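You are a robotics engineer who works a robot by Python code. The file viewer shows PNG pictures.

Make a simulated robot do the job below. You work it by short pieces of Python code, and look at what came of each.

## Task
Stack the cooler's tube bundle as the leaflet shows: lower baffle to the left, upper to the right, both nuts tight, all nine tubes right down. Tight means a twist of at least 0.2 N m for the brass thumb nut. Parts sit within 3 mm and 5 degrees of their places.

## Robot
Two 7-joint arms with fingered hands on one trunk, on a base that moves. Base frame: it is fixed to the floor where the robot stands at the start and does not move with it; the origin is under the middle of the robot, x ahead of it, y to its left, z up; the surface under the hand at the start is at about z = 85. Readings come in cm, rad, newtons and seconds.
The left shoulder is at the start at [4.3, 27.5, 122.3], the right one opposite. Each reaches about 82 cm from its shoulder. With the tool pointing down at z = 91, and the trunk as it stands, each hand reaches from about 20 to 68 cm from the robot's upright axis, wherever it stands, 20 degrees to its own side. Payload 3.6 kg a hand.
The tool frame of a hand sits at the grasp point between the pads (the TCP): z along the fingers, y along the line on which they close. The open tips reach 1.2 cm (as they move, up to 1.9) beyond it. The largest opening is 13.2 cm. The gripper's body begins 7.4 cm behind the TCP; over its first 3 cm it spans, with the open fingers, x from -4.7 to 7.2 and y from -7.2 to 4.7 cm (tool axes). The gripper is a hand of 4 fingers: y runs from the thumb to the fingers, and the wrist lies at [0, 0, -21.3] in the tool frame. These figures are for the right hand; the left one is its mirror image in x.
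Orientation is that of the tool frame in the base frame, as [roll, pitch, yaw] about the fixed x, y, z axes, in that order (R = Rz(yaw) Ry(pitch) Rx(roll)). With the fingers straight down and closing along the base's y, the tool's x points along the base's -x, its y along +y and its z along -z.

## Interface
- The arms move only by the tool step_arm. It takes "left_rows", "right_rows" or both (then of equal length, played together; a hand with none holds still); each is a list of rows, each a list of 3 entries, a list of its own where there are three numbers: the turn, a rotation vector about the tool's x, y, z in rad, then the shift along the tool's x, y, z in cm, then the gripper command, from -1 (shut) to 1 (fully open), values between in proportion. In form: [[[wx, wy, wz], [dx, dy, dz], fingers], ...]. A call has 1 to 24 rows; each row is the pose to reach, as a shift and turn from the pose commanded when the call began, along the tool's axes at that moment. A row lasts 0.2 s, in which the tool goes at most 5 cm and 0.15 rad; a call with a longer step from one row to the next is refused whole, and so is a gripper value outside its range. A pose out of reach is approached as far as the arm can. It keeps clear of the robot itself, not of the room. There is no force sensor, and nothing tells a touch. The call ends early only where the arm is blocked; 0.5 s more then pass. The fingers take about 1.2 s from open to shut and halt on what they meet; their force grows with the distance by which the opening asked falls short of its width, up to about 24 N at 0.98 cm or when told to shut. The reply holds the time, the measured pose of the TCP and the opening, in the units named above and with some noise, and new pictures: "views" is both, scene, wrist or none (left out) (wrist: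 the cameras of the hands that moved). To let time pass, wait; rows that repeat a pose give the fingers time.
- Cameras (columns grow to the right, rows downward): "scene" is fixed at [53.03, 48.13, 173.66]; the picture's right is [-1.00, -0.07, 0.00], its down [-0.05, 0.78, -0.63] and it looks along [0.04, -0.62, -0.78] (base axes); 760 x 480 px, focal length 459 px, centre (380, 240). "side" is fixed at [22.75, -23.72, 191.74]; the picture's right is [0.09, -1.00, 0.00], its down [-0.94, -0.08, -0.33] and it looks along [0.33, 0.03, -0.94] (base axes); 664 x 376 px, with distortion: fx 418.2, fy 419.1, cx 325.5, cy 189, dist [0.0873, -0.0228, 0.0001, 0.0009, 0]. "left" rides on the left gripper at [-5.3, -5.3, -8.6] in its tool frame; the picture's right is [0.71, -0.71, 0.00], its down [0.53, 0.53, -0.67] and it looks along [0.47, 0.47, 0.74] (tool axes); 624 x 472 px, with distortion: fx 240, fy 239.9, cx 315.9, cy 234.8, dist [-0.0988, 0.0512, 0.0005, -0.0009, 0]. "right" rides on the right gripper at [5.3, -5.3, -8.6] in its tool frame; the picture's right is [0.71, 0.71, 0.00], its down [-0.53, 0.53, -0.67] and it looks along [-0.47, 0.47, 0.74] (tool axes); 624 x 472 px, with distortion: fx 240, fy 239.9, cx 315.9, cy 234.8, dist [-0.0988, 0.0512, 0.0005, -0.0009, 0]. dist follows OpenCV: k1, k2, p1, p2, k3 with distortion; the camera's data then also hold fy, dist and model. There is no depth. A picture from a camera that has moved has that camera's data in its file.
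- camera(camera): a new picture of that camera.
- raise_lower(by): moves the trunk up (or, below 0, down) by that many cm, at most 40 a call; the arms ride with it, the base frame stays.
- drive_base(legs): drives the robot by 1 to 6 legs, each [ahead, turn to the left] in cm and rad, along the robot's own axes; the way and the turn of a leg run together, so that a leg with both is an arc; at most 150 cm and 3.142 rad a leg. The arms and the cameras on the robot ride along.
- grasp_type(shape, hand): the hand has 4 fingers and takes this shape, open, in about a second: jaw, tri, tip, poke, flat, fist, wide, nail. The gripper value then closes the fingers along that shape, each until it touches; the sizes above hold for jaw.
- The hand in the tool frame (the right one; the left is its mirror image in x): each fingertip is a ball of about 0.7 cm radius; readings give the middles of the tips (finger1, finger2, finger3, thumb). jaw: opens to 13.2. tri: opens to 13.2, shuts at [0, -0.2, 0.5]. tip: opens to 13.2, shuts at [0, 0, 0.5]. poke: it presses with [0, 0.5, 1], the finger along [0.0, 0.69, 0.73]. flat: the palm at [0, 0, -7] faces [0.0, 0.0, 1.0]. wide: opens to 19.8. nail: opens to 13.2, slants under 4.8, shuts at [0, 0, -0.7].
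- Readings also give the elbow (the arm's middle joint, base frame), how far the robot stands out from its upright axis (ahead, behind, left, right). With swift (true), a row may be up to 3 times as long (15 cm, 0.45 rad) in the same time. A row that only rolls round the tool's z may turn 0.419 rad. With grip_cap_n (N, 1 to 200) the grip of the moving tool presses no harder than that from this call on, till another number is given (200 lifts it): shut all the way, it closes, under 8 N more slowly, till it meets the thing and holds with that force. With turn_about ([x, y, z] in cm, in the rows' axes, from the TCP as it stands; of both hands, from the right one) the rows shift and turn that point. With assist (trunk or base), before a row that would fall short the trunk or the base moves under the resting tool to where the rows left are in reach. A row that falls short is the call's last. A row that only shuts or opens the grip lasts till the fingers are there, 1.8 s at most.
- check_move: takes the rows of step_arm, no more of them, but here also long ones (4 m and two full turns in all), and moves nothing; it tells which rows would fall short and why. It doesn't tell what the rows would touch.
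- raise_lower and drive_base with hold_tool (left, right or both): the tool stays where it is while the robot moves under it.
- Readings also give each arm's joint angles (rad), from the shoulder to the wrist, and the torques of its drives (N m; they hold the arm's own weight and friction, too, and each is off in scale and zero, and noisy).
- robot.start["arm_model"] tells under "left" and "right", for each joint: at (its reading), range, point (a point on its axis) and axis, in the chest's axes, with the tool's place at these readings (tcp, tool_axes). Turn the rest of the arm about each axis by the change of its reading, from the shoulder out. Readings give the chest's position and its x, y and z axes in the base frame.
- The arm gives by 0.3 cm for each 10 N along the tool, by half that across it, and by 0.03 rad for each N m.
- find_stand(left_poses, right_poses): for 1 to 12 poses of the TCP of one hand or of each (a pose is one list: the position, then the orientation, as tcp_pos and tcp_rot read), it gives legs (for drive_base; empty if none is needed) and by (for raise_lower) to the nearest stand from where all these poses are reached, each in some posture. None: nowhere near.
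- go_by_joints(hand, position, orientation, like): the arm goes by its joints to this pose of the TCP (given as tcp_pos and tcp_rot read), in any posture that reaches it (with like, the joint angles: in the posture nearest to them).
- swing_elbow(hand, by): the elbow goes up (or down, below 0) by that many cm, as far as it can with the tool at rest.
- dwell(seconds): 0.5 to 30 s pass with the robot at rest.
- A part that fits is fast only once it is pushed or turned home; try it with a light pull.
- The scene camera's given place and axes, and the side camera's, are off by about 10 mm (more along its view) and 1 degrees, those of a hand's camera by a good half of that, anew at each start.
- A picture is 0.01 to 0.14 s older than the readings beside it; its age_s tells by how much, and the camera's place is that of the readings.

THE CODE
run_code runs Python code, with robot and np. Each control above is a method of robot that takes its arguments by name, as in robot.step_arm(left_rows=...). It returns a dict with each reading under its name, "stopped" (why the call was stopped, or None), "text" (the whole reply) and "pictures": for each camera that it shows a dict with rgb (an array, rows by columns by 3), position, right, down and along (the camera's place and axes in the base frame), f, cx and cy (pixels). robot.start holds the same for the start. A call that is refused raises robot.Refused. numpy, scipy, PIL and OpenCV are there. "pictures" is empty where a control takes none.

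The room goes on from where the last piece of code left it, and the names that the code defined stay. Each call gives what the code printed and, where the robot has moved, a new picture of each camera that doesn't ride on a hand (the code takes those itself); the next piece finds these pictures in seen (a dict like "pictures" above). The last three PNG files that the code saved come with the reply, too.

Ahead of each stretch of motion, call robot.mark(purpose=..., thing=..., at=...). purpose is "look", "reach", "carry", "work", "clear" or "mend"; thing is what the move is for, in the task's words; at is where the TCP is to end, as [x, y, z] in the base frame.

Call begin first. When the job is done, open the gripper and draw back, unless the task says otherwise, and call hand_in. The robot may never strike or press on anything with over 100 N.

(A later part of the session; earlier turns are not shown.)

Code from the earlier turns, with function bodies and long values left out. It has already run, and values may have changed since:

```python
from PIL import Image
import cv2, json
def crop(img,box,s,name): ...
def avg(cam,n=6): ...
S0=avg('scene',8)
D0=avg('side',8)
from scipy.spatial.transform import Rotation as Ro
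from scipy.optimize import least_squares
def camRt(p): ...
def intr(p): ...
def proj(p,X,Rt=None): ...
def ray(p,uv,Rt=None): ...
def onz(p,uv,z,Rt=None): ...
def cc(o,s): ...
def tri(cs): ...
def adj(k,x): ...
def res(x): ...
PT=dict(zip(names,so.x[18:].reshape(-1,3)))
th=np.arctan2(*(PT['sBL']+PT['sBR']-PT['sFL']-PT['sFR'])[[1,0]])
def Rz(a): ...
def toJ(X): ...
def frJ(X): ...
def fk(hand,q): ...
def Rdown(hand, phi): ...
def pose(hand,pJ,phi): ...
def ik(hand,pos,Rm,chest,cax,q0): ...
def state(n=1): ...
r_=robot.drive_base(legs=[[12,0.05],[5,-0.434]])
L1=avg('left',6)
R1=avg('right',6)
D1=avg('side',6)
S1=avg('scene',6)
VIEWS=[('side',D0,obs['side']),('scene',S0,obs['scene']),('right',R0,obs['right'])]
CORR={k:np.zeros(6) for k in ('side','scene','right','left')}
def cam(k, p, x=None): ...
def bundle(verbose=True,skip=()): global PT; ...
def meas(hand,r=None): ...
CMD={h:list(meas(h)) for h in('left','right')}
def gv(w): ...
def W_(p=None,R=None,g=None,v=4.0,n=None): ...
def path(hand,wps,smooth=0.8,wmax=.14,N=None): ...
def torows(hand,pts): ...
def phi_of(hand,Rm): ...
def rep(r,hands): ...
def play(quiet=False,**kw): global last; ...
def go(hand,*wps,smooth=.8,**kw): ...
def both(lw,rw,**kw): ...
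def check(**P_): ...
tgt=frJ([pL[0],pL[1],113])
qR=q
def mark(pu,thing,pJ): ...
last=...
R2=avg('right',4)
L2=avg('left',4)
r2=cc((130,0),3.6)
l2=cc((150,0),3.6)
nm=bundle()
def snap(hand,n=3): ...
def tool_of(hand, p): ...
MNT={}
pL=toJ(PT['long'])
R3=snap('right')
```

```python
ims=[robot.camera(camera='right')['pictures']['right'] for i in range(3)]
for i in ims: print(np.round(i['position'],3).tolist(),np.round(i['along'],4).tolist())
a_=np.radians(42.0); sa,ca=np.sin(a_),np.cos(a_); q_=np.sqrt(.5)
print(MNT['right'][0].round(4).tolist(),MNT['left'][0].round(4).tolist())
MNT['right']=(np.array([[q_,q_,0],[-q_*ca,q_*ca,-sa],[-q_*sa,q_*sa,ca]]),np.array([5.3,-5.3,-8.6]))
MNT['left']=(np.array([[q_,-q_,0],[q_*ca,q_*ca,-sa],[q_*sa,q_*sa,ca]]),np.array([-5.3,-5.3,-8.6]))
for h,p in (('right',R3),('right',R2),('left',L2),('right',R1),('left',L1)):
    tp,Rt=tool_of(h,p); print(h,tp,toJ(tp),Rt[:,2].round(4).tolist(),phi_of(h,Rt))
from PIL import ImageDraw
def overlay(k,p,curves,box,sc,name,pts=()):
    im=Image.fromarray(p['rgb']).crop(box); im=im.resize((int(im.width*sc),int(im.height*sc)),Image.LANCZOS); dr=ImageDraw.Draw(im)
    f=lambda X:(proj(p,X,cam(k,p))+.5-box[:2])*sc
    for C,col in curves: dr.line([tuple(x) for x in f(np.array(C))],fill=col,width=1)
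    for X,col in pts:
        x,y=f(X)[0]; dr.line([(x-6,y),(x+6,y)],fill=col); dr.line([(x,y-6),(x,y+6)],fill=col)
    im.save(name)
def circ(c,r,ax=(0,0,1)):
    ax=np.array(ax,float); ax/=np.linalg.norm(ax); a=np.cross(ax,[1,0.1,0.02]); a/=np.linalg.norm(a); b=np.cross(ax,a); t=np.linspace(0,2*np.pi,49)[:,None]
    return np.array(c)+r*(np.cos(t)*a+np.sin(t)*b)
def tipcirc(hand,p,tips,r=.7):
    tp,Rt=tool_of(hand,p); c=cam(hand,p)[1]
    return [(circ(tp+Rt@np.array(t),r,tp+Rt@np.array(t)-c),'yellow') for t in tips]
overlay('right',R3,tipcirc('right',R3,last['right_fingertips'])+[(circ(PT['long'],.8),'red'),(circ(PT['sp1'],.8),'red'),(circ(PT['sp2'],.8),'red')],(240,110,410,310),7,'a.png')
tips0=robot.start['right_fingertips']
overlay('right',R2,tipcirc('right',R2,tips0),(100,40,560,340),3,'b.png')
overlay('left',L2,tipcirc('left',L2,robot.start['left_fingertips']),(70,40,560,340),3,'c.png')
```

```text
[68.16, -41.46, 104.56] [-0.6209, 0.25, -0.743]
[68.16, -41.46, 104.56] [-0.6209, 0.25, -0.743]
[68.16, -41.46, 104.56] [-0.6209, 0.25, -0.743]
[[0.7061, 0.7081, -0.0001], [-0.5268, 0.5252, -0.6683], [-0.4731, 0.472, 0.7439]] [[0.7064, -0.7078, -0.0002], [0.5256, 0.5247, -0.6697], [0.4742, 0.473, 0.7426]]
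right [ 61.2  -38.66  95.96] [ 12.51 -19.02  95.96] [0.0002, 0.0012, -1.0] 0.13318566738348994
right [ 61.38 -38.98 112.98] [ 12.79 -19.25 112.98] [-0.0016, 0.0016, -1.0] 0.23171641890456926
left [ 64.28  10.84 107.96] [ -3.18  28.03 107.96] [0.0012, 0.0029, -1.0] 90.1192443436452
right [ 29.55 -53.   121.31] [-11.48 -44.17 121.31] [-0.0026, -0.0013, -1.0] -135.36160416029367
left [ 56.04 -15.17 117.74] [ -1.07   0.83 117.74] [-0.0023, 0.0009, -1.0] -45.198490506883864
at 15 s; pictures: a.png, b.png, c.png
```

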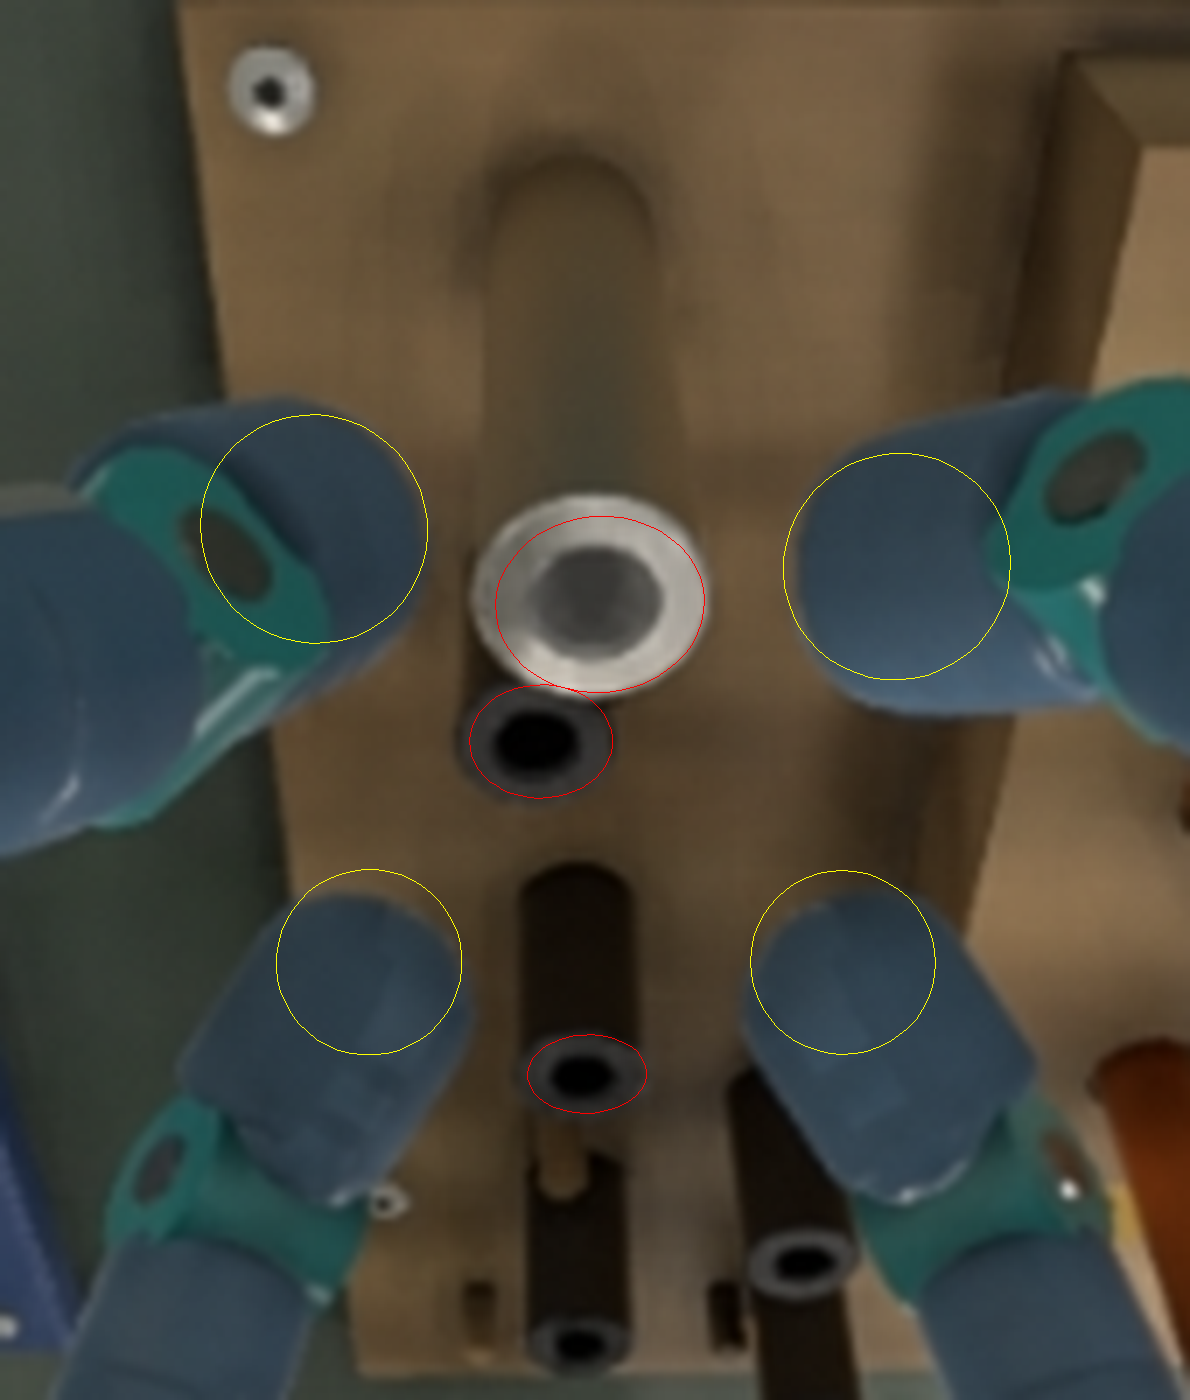

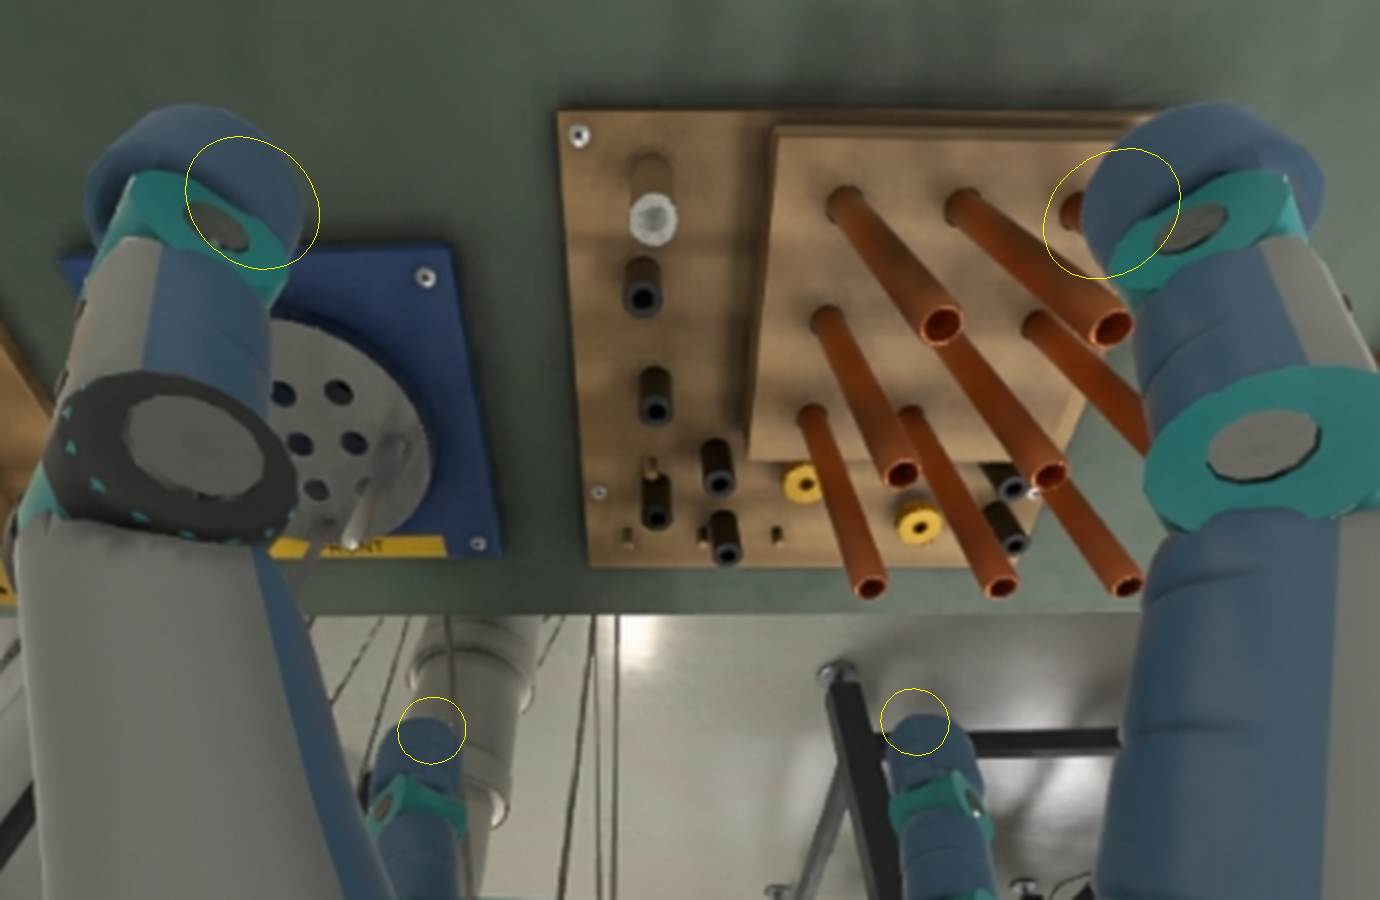

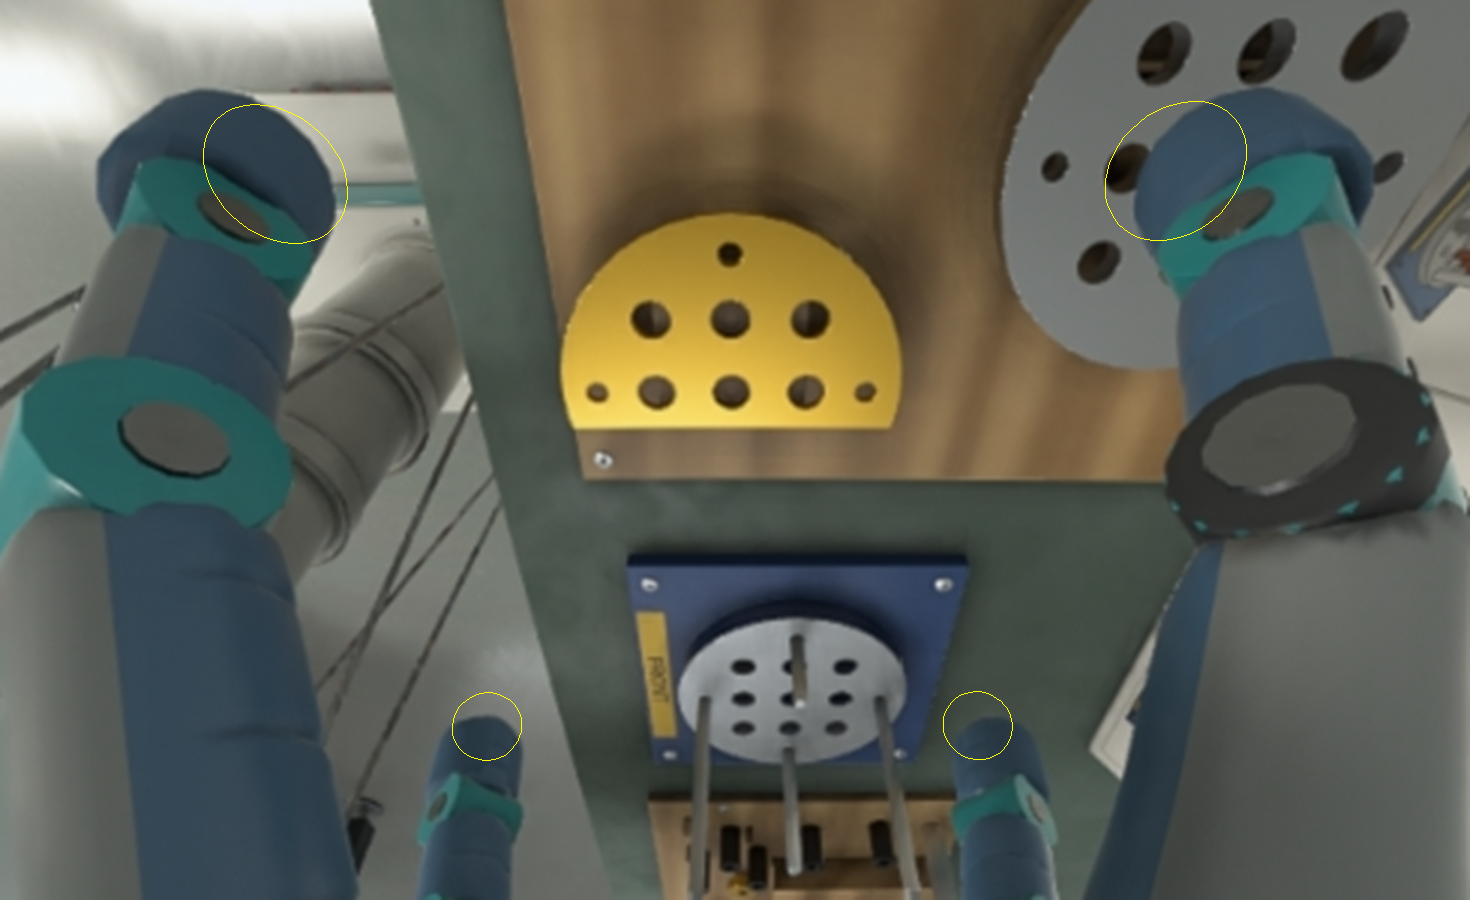

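```python
S3=avg('scene',4); D3=avg('side',4)
def wrist(hand,r,p=None):
    tp,Rt=tool_of(hand,p) if p is not None else meas(hand,r); q=r[hand+'_joint angles']
    ax=Rt@fk(hand,q)[1].T@ (lambda qq:Ro.from_matrix(fk(hand,qq+np.r_[0,0,0,0,0,.1,0])[1]@fk(hand,qq)[1].T).as_rotvec()/.1)(np.array(q))
    return tp+Rt@[0,0,-21.3],ax
P0=robot.start['pictures']
items=[('scene',S0,wrist('left',robot.start,P0['left'])),('side',D0,wrist('left',robot.start,P0['left'])),('side',D0,wrist('right',robot.start,P0['right'])),
('scene',S1,wrist('left',r_,L1)),('side',D1,wrist('left',r_,L1)),('side',D1,wrist('right',r_,R1)),('scene',S3,wrist('right',last,R3)),('side',D3,wrist('left',last,L2))]
sheet=Image.new('RGB',(1600,800)); orig=[]
for i,(k,p,(w,ax)) in enumerate(items):
    c=cam(k,p)[1]; sg=np.sign(ax@(c-w)); uv=proj(p,w+sg*ax*4.3,cam(k,p))[0]; x0,y0=int(uv[0])-25,int(uv[1])-25; orig.append((x0,y0,sg))
    im=Image.fromarray(p['rgb']).crop((x0,y0,x0+50,y0+50)).resize((400,400),Image.LANCZOS); dr=ImageDraw.Draw(im)
    for dd in (3.5,4,4.5,5):
        x,y=(proj(p,w+sg*ax*dd,cam(k,p))[0]+.5-[x0,y0])*8; dr.ellipse([x-2,y-2,x+2,y+2],outline='red')
    sheet.paste(im,(400*(i%4),400*(i//4)))
sheet.save('a.png')
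```

```text
at 15 s; pictures: a.png
```

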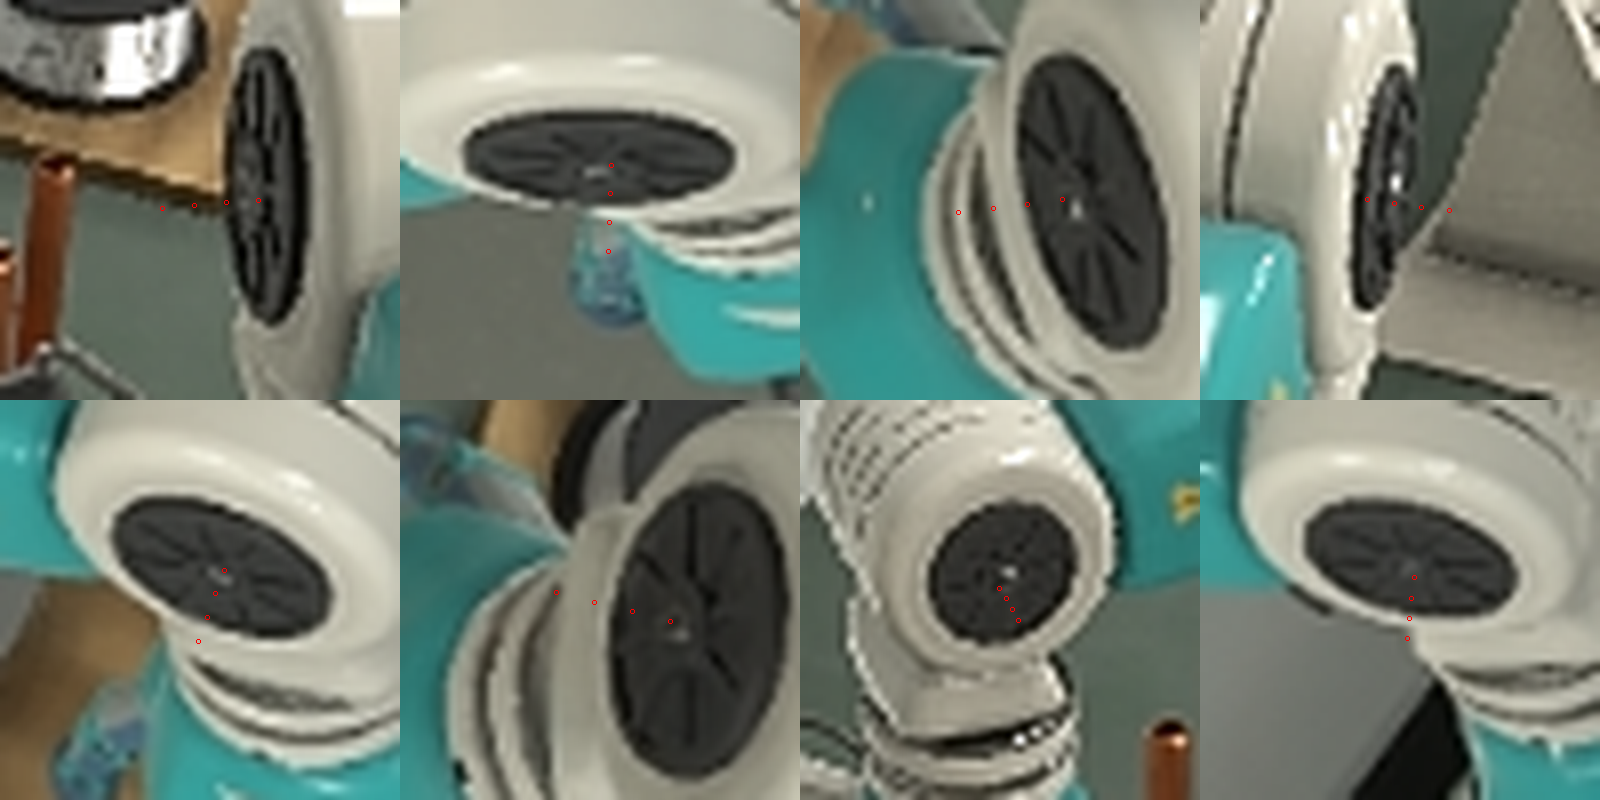

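```python
cen=[(266,186),(199,158),(292,202),(185,188),(222,167),(298,230),(202,173),(211,159)]
CAPS=[(k,p,w,sg*ax,np.array([x0+c[0]/8-.5,y0+c[1]/8-.5])) for (k,p,(w,ax)),(x0,y0,sg),c in zip(items,orig,cen)]
r3=cc((240,110),7)
VIEWS.append(('right',R3,dict(wBL=r3(270,91),long=r3(592,598),sp1=r3(536,743),sp2=r3(582,1076),sp3=r3(803,1263),sp4=r3(579,1343),wFL=r3(385,1202))))
from scipy.sparse import lil_matrix
def bundle(verbose=True,skip=()):
    global PT,DCAP
    V=[v for i,v in enumerate(VIEWS) if i not in skip]
    nm=[n for n in sorted(set().union(*[v[2].keys() for v in V])) if sum(n in v[2] for v in V)>=2]
    X0=np.array([tri([ray(p,o[n],cam(k,p)) for k,p,o in V if n in o]) for n in nm])
    ks=list(CORR); nv=len(V); idxs=[[j for j,n in enumerate(nm) if n in o] for k,p,o in V]; uvs=[np.array([o[nm[j]] for j in ix]) for (k,p,o),ix in zip(V,idxs)]
    grps=[[j for j,n in enumerate(nm) if f(n)] for f in (lambda n:n[0]=='h',lambda n:n[0]=='t',lambda n:n in('sBL','sBR','sFL','sFR'),lambda n:n[:2]=='sp' and len(n)==3,lambda n:n[0] in 'AB',lambda n:n[0]=='T',lambda n:n[0]=='k',lambda n:n[:3]=='nut',lambda n:n[:3]=='rod',lambda n:n[0]=='w',lambda n:n[0]=='H')]
    def f(x,full=False):
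        C=dict(zip(ks,x[:24].reshape(4,6))); E=x[24:24+6*nv].reshape(nv,6); X=x[24+6*nv:-1].reshape(-1,3); out=[];per=[]
        for i,(k,p,o) in enumerate(V):
            e=proj(p,X[idxs[i]],cam(k,p,C[k]+E[i]))-uvs[i]; per.append(e); out.append(e.ravel()/.3)
            out.append(E[i]/(np.r_[[.03]*3,[.0012]*3] if k in('left','right') else 1e-4))
        ce=np.array([proj(p,w+ax*x[-1],cam(k,p,C[k]))[0]-uv for k,p,w,ax,uv in CAPS]); out.append(ce.ravel()/.6)
        for k in ks: out.append(C[k]/(np.r_[[.35]*3,[.008]*3] if k in('left','right') else np.r_[[.8]*3,[.012]*3]))
        for g in grps:
            if g: out.append((X[g,2]-X[g,2].mean())/.04)
        return (np.concatenate(out),per,E,ce) if full else np.concatenate(out)
    so=least_squares(f,np.r_[np.concatenate([CORR[k] for k in ks]),np.zeros(6*nv),X0.ravel(),3.3],loss='soft_l1',x_scale='jac',max_nfev=25)
    for k,x in zip(ks,so.x[:24].reshape(4,6)): CORR[k]=x
    PT.update(dict(zip(nm,so.x[24+6*nv:-1].reshape(-1,3))))
    _,per,E,ce=f(so.x,True)
    if verbose:
        print('caps',so.x[-1].round(2),ce.ravel().round(1))
        for k in ks: print(k,CORR[k]*[1,1,1,57.3,57.3,57.3])
        for i,(k,p,o) in enumerate(V): 
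            e=np.linalg.norm(per[i],axis=1); print(i,k,'rms',np.sqrt((e**2).mean()).round(2),'worst',nm[idxs[i][e.argmax()]],e.max().round(1),E[i]*[1,1,1,57.3,57.3,57.3])
    return nm
nm=bundle()
for n in nm:
    if n[0] not in 'TBpAh' or n[:3]=='pin' or n in('h00','h22','h11','A11','B11','T_c'): print(n,toJ(PT[n]))
overlay('right',R3,tipcirc('right',R3,last['right_fingertips'])+[(circ(PT['long'],.9),'red'),(circ(PT['long'],.5),'red'),(circ(PT['sp1'],.9),'red'),(circ(PT['sp2'],.9),'red'),(circ(PT['long']-[0,0,7.4],.9),'red'),(circ(PT['sp2']-[0,0,3.4],.9),'red')],(240,110,410,310),7,'a.png')
```

```text
caps 3.47 [ 0.4  0.   0.5  0.1 -1.2  0.2 -1.8 -0.6  0.5 -1.  -0.1 -0.3 -0.2  0.4 -0.6  0.8]
side [-0.61  0.21 -0.01  0.27  0.26 -0.19]
scene [ 1.35 -0.32  0.85  0.18 -0.06 -0.21]
right [-0.54  0.01  0.47  0.26 -0.16 -0.35]
left [ 0.18  0.18  0.72  0.23  0.26 -0.09]
0 side rms 0.3 worst rodF 1.4 [ 0.  0. -0.  0. -0. -0.]
1 scene rms 0.19 worst wBL 0.6 [ 0.  0.  0.  0. -0. -0.]
2 right rms 0.32 worst t20 0.6 [-0.03  0.   -0.02 -0.    0.01  0.05]
3 left rms 0.21 worst sFR 0.5 [ 0.    0.    0.   -0.03  0.02 -0.02]
4 right rms 0.22 worst kFR 0.6 [ 0.03  0.    0.02  0.03 -0.06 -0.02]
5 right rms 0.25 worst pinR 0.7 [-0.01 -0.01 -0.02 -0.02  0.06 -0.05]
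6 left rms 0.21 worst pinR 0.5 [-0.   -0.    0.    0.04 -0.02  0.02]
7 right rms 0.22 worst sp3 0.3 [ 0.01  0.01  0.02  0.   -0.02  0.01]
A11 [-3.42 21.47 89.68]
B11 [-3.46 37.43 89.68]
T_c [12.53 29.98 90.38]
h00 [-2.88  2.99 87.94]
h11 [ 0.13  0.01 87.95]
h22 [ 3.11 -3.   87.95]
kFL [ -0.31 -24.08  89.18]
kFR [ -0.38 -39.91  89.17]
long [ 12.68 -18.97  93.39]
nut1 [ -2.84 -27.66  87.67]
nut2 [ -5.89 -34.99  87.67]
pinL [ 0.08  5.34 92.66]
pinR [ 0.06 -5.43 96.52]
rodB [  5.49  -0.05 102.33]
rodF [ -5.21  -0.01 102.35]
sBL [ 8.28  8.2  86.48]
sBR [ 8.3  -8.17 86.46]
sFL [-8.12  8.18 86.48]
sFR [-8.1  -8.21 86.46]
sp1 [  8.25 -18.56  89.43]
sp2 [  2.65 -19.18  89.43]
sp3 [ -1.64 -22.62  89.44]
sp4 [ -3.91 -19.28  89.43]
sp5 [ -6.59 -23.34  89.42]
sp6 [ -1.85 -38.72  89.42]
sp7 [ -5.83 -40.15  89.43]
t00 [  2.15 -27.   101.74]
t01 [  2.19 -31.99 101.75]
t02 [  2.21 -37.   101.75]
t10 [  7.19 -26.98 101.75]
t11 [  7.2  -31.98 101.76]
t12 [  7.18 -37.   101.74]
t20 [ 12.16 -27.   101.73]
t21 [ 12.18 -31.98 101.74]
t22 [ 12.22 -36.99 101.74]
wBL [ 14.24 -15.85  86.21]
wBR [ 14.22 -42.09  86.23]
wFL [ -4.39 -15.91  86.25]
wFR [ -4.37 -42.15  86.23]
at 15 s; pictures: a.png
```

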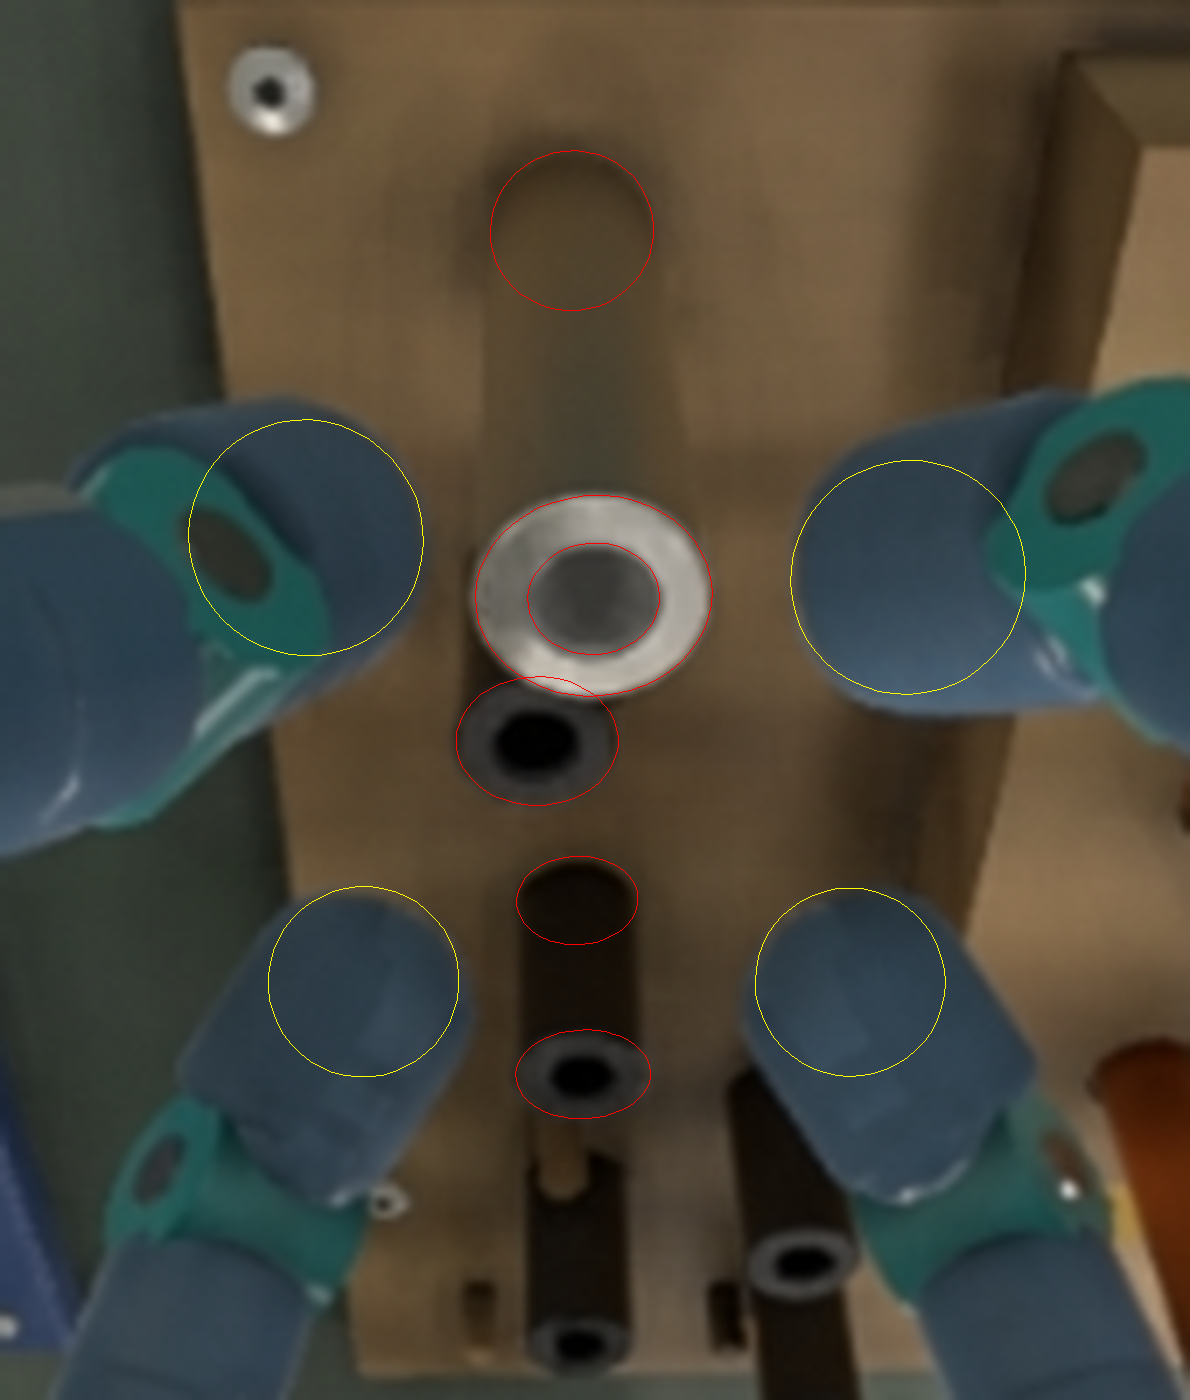

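```python
OFF={'left':np.zeros(3),'right':np.zeros(3)}
def true(hand):
    p=robot.camera(camera=hand)['pictures'][hand]; return tool_of(hand,p)
def upd(hand):
    tp,Rt=true(hand); OFF[hand]=tp-CMD[hand][0]
    print(hand,'true',toJ(tp),'off',OFF[hand]@Rz(th),'rot',np.degrees(Ro.from_matrix(Rt@CMD[hand][1].T).as_rotvec()@Rz(th))); return tp,Rt
def A_(hand,pJ): return frJ(pJ)-OFF[hand]
def grip(hand,g,cap=None,n=1):
    kw={} if cap is None else dict(grip_cap_n=cap)
    r=play(**{hand:[(CMD[hand][0],CMD[hand][1],g)]*n},**kw); print('tips',r[hand+'_fingertips']); return r
upd('right'); pL=toJ(PT['long'])
mark('reach','long spacer',[pL[0],pL[1],92.6])
go('right',W_(A_('right',[pL[0],pL[1],92.6]),None,gv(3.4),v=1.5))
upd('right')
grip('right',-1,10)
R4=snap('right'); upd('right')
overlay('right',R4,tipcirc('right',R4,last['right_fingertips'])+[(circ(PT['long'],.9),'red'),(circ(PT['long']-[0,0,7.4],.9),'red')],(240,110,410,310),6,'a.png')
```

```text
right true [ 12.51 -19.02  95.96] off [-0.19 -0.   -0.04] rot [0.07 0.02 0.13]
right t 16.0 J [ 12.91 -18.94  92.8 ] phi 0.2 err [0.04 0.02 0.16] [0.06 0.11 0.24] w 3.18 q [1.382, 0.689, -1.37, 1.213, -1.58, 1.403, -0.002] elb [ -9. -37. 119.]
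right true [ 12.68 -18.94  92.82] off [-0.19  0.02  0.18] rot [-0.03  0.    0.22]
right t 17.5 J [ 12.9  -18.93  92.77] phi 0.2 err [0.03 0.03 0.13] [-0.02  0.19  0.24] w 1.23 q [1.382, 0.689, -1.37, 1.213, -1.58, 1.401, -0.002] elb [ -9. -37. 119.]
tips [[1.43, -0.02, 0.48], [-0.02, 1.4, 0.43], [-1.1, 0.02, 0.36], [0.01, -1.06, 0.49]]
right true [ 12.67 -18.94  92.79] off [-0.19  0.02  0.15] rot [-0.03  0.01  0.22]
at 18 s; pictures: scene, side, a.png
```

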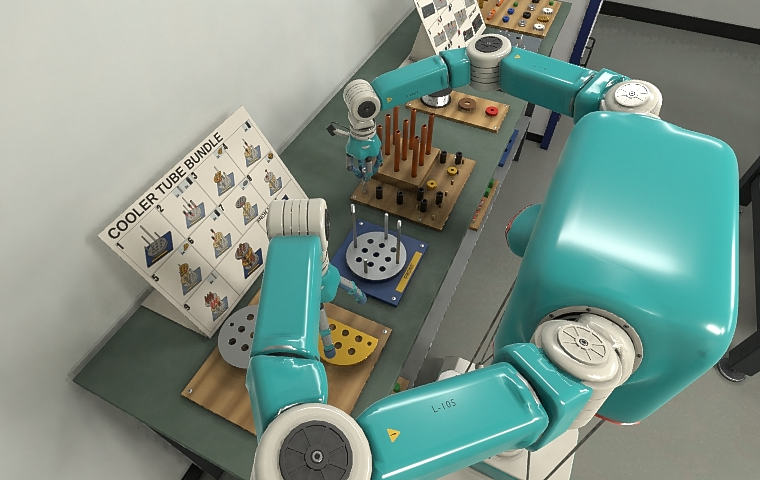

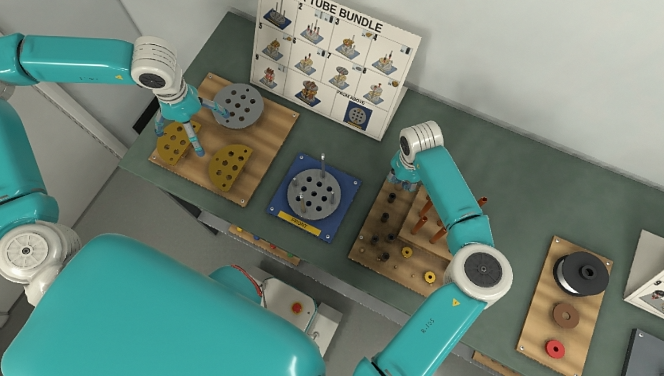

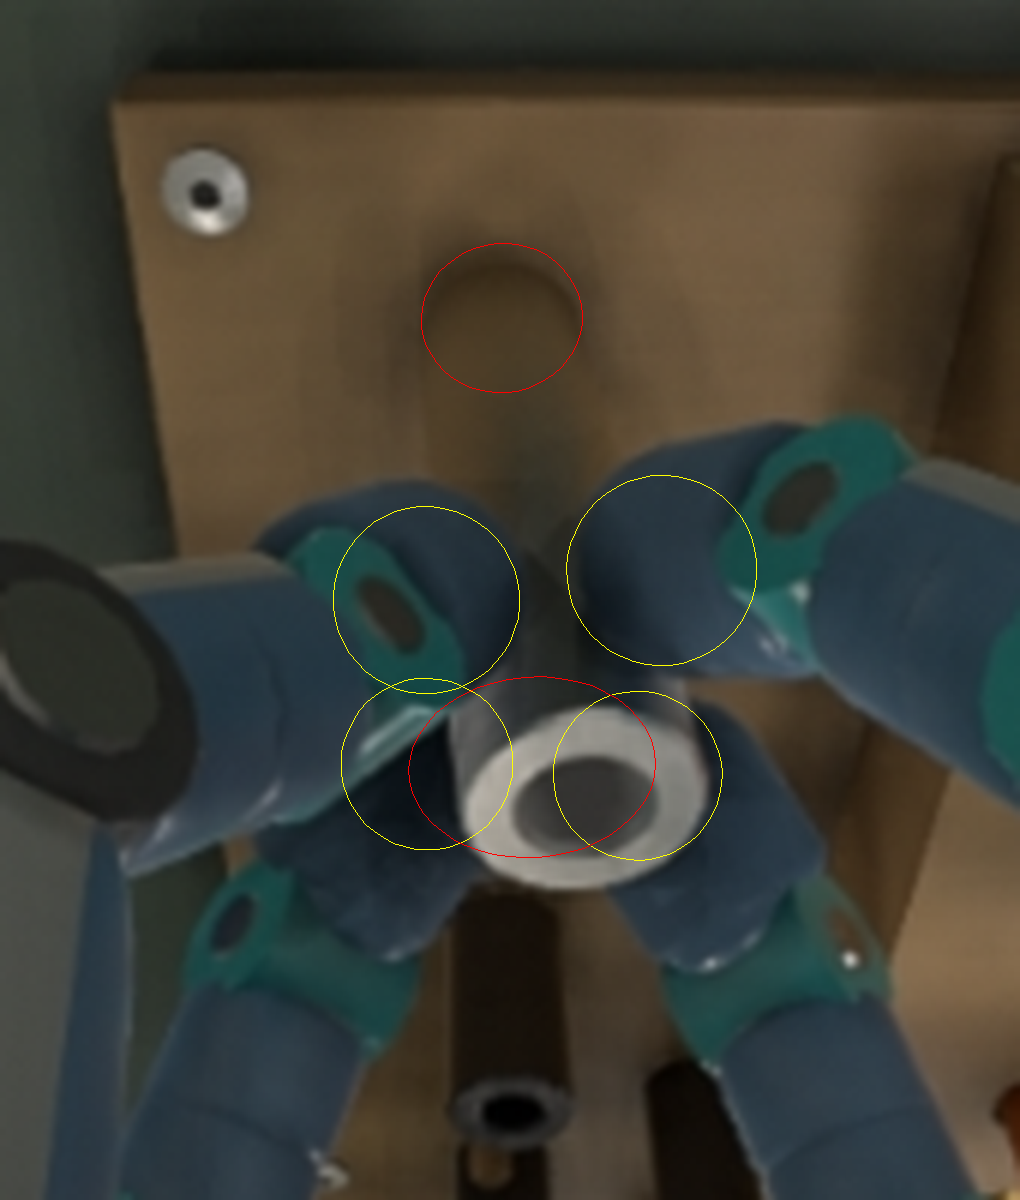

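```python
JC=np.array([0.12,-0.02]); PINR=np.r_[JC+[0,-5.4],96.52]; PINL=np.r_[JC+[0,5.4],92.66]; RODB=np.r_[JC+[5.4,0],102.35]; RODF=np.r_[JC+[-5.4,0],102.35]
mark('carry','long spacer',[PINR[0],PINR[1],104.6])
go('right',W_(CMD['right'][0]+[0,0,3],v=1.5),W_(A_('right',[11.5,-17.8,101]),v=3),W_(A_('right',[5,-10.5,105]),v=3),W_(A_('right',[PINR[0],PINR[1],104.6]),v=2.5))
upd('right'); print(last['right_fingertips'])
R5=snap('right'); L5=snap('left'); S5=avg('scene',4)
crop(R5['rgb'],(220,60,420,310),5.5,'a.png'); crop(L5['rgb'],(280,250,400,430),7,'b.png');crop(S5['rgb'],(340,150,420,280),9,'c.png')
```

```text
right t 20.4 J [  0.32  -5.4  104.56] phi 0.2 err [0.01 0.04 0.11] [-0.02  0.02  0.24] w 1.26 q [1.611, 0.627, -1.281, 1.672, -1.454, 1.571, 0.578] elb [ -8. -33. 126.]
right true [  0.25  -5.42 104.68] off [-0.06  0.02  0.24] rot [ 0.05 -0.05  0.21]
[[1.43, -0.02, 0.48], [-0.02, 1.4, 0.43], [-1.12, 0.02, 0.54], [0.01, -1.06, 0.49]]
at 20 s; pictures: scene, side, a.png, b.png, c.png
```

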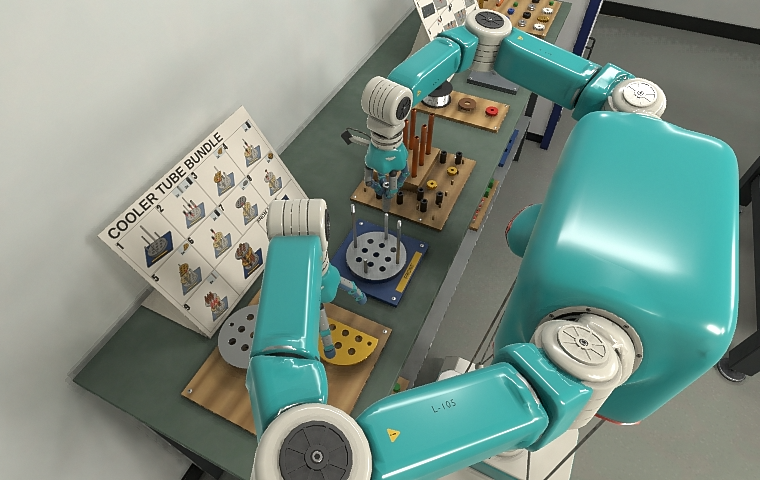

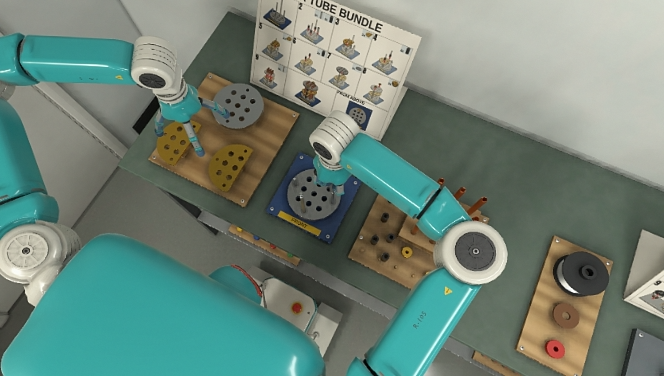

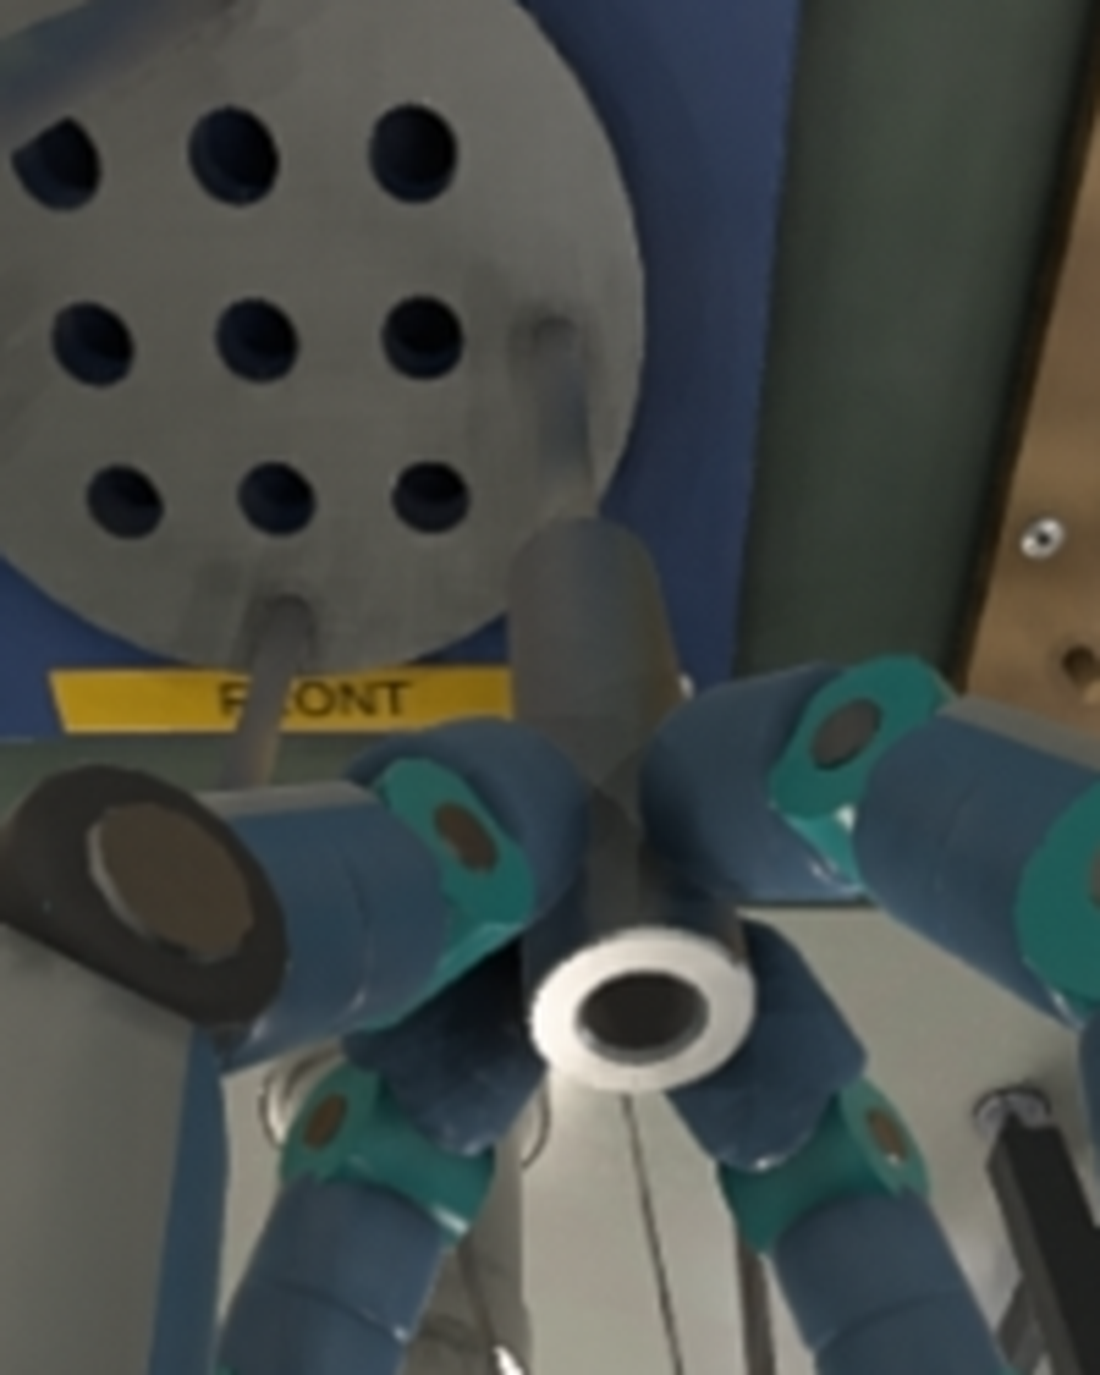

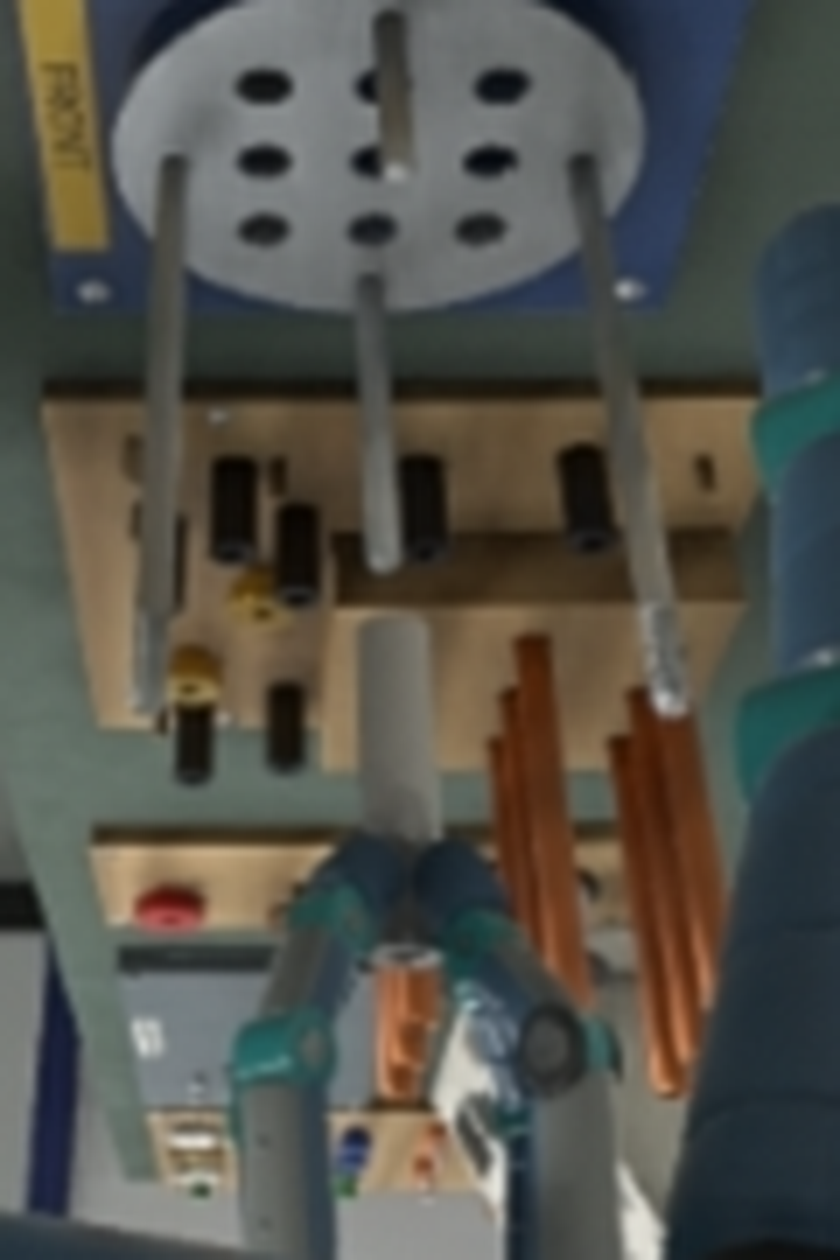

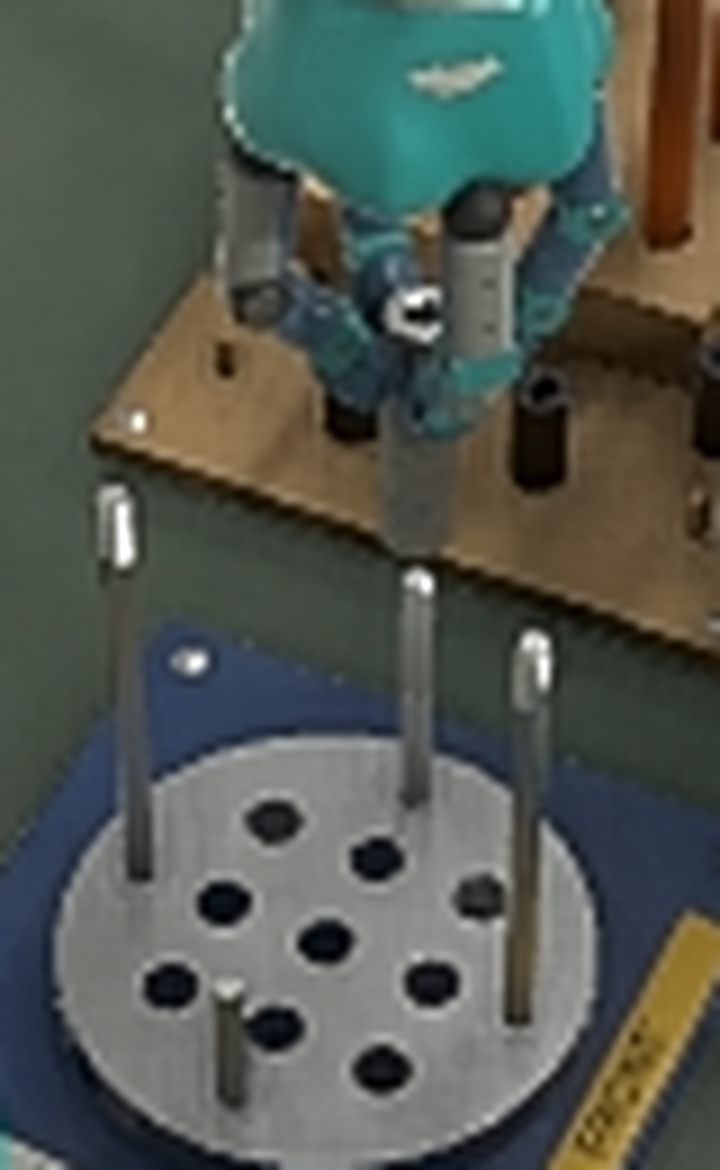

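```python
r5=cc((220,60),5.5); l5=cc((280,250),7); s5=cc((340,150),9)
def fitcyl(top0,L,r,tops=(),bots=(),sides=(),topring=(),prior_z=None):
    # tops: (k,p,uv) centre of the top; bots/topring: (k,p,uv) points on the bottom/top rim; sides: points on the outline
    def f(x):
        t=x[:3]; ax=np.array([x[3],x[4],1.]); ax/=np.linalg.norm(ax); b=t-L*ax; out=[]
        for k,p,uv in tops: out+=list((proj(p,t,cam(k,p))[0]-uv)/.4)
        for lst,cn in ((bots,b),(topring,t)):
          for k,p,uv in lst:
            C=proj(p,circ(cn,r,ax),cam(k,p)); out.append(cv2.pointPolygonTest(C.astype(np.float32),(float(uv[0]),float(uv[1])),True)/.4 if False else polyd(C,uv)/.4)
        for k,p,uv in sides:
            c,v=ray(p,uv,cam(k,p)); n=np.cross(v[0],ax); n/=np.linalg.norm(n); out.append((abs(n@(t-c))-r)/np.linalg.norm(t-c)*p['f']/.4)
        out+=list(x[3:]/.3)
        if prior_z is not None: out.append((t[2]-prior_z[0])/prior_z[1])
        return out
    so=least_squares(f,np.r_[top0,0,0]); x=so.x; ax=np.array([x[3],x[4],1.]); ax/=np.linalg.norm(ax)
    print('top',toJ(x[:3]),'bot',toJ(x[:3]-L*ax),'tilt',np.degrees(ax@Rz(th))[:2],'res',(so.fun*.4).round(1))
    return x[:3],ax
def polyd(C,uv):
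    a=C[:-1];b=C[1:];d_=b-a; t=np.clip(((uv-a)*d_).sum(1)/(d_*d_).sum(1),0,1); q=a+t[:,None]*d_; dist=np.linalg.norm(q-uv,axis=1); i=dist.argmin()
    return dist[i]*np.sign((np.array(uv)-q[i])@(q[i]-C[:-1].mean(0)))
tp,Rt=true('right')
top,ax=fitcyl(tp+[0,0,.9],7.4,.9,tops=[('right',R5,r5(643,1009)),('left',L5,l5(404,957)),('scene',S5,s5(415,313))],
  bots=[('right',R5,r5(580,517)),('right',R5,r5(530,537)),('right',R5,r5(630,533)),('left',L5,l5(394,613))],
  sides=[('right',R5,r5(508,600)),('right',R5,r5(667,610)),('left',L5,l5(360,640)),('left',L5,l5(429,640))],topring=[('right',R5,r5(531,1020)),('right',R5,r5(755,995))])
print('in tool',Rt.T@(top-tp))
def cyl(top,ax,L,r,col='red'): return [(circ(top,r,ax),col),(circ(top-L*np.array(ax),r,ax),col)]
HOLES={(i,j):np.r_[JC+[3*(i-1),3*(1-j)],87.95] for i in range(3) for j in range(3)}
overlay('right',R5,cyl(top,ax,7.4,.9)+[(circ(frJ(h),.7),'lime') for h in HOLES.values()]+cyl(frJ(PINR),[0,0,1],8.57,.4,'cyan')+cyl(frJ(RODF),[0,0,1],14.4,.4,'cyan'),(220,60,420,310),5.5,'a.png')
overlay('left',L5,cyl(top,ax,7.4,.9)+sum([cyl(frJ(x),[0,0,1],x[2]-87.95,.4,'cyan') for x in(PINR,PINL,RODF,RODB)],[]),(280,250,400,430),7,'b.png')
```

```text
top [  0.17  -5.79 105.48] bot [ 0.14 -5.58 98.08] tilt [ 0.23 -1.66] res [-0.1 -0.3  0.2  0.8  1.3 -0.5 -0.4 -0.1 -0.5  0.  -0.3 -0.2  0.2  0.5 -1.2  0.6 -0.  -0. ]
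in tool [ 0.21  0.32 -0.8 ]
at 20 s; pictures: a.png, b.png
```

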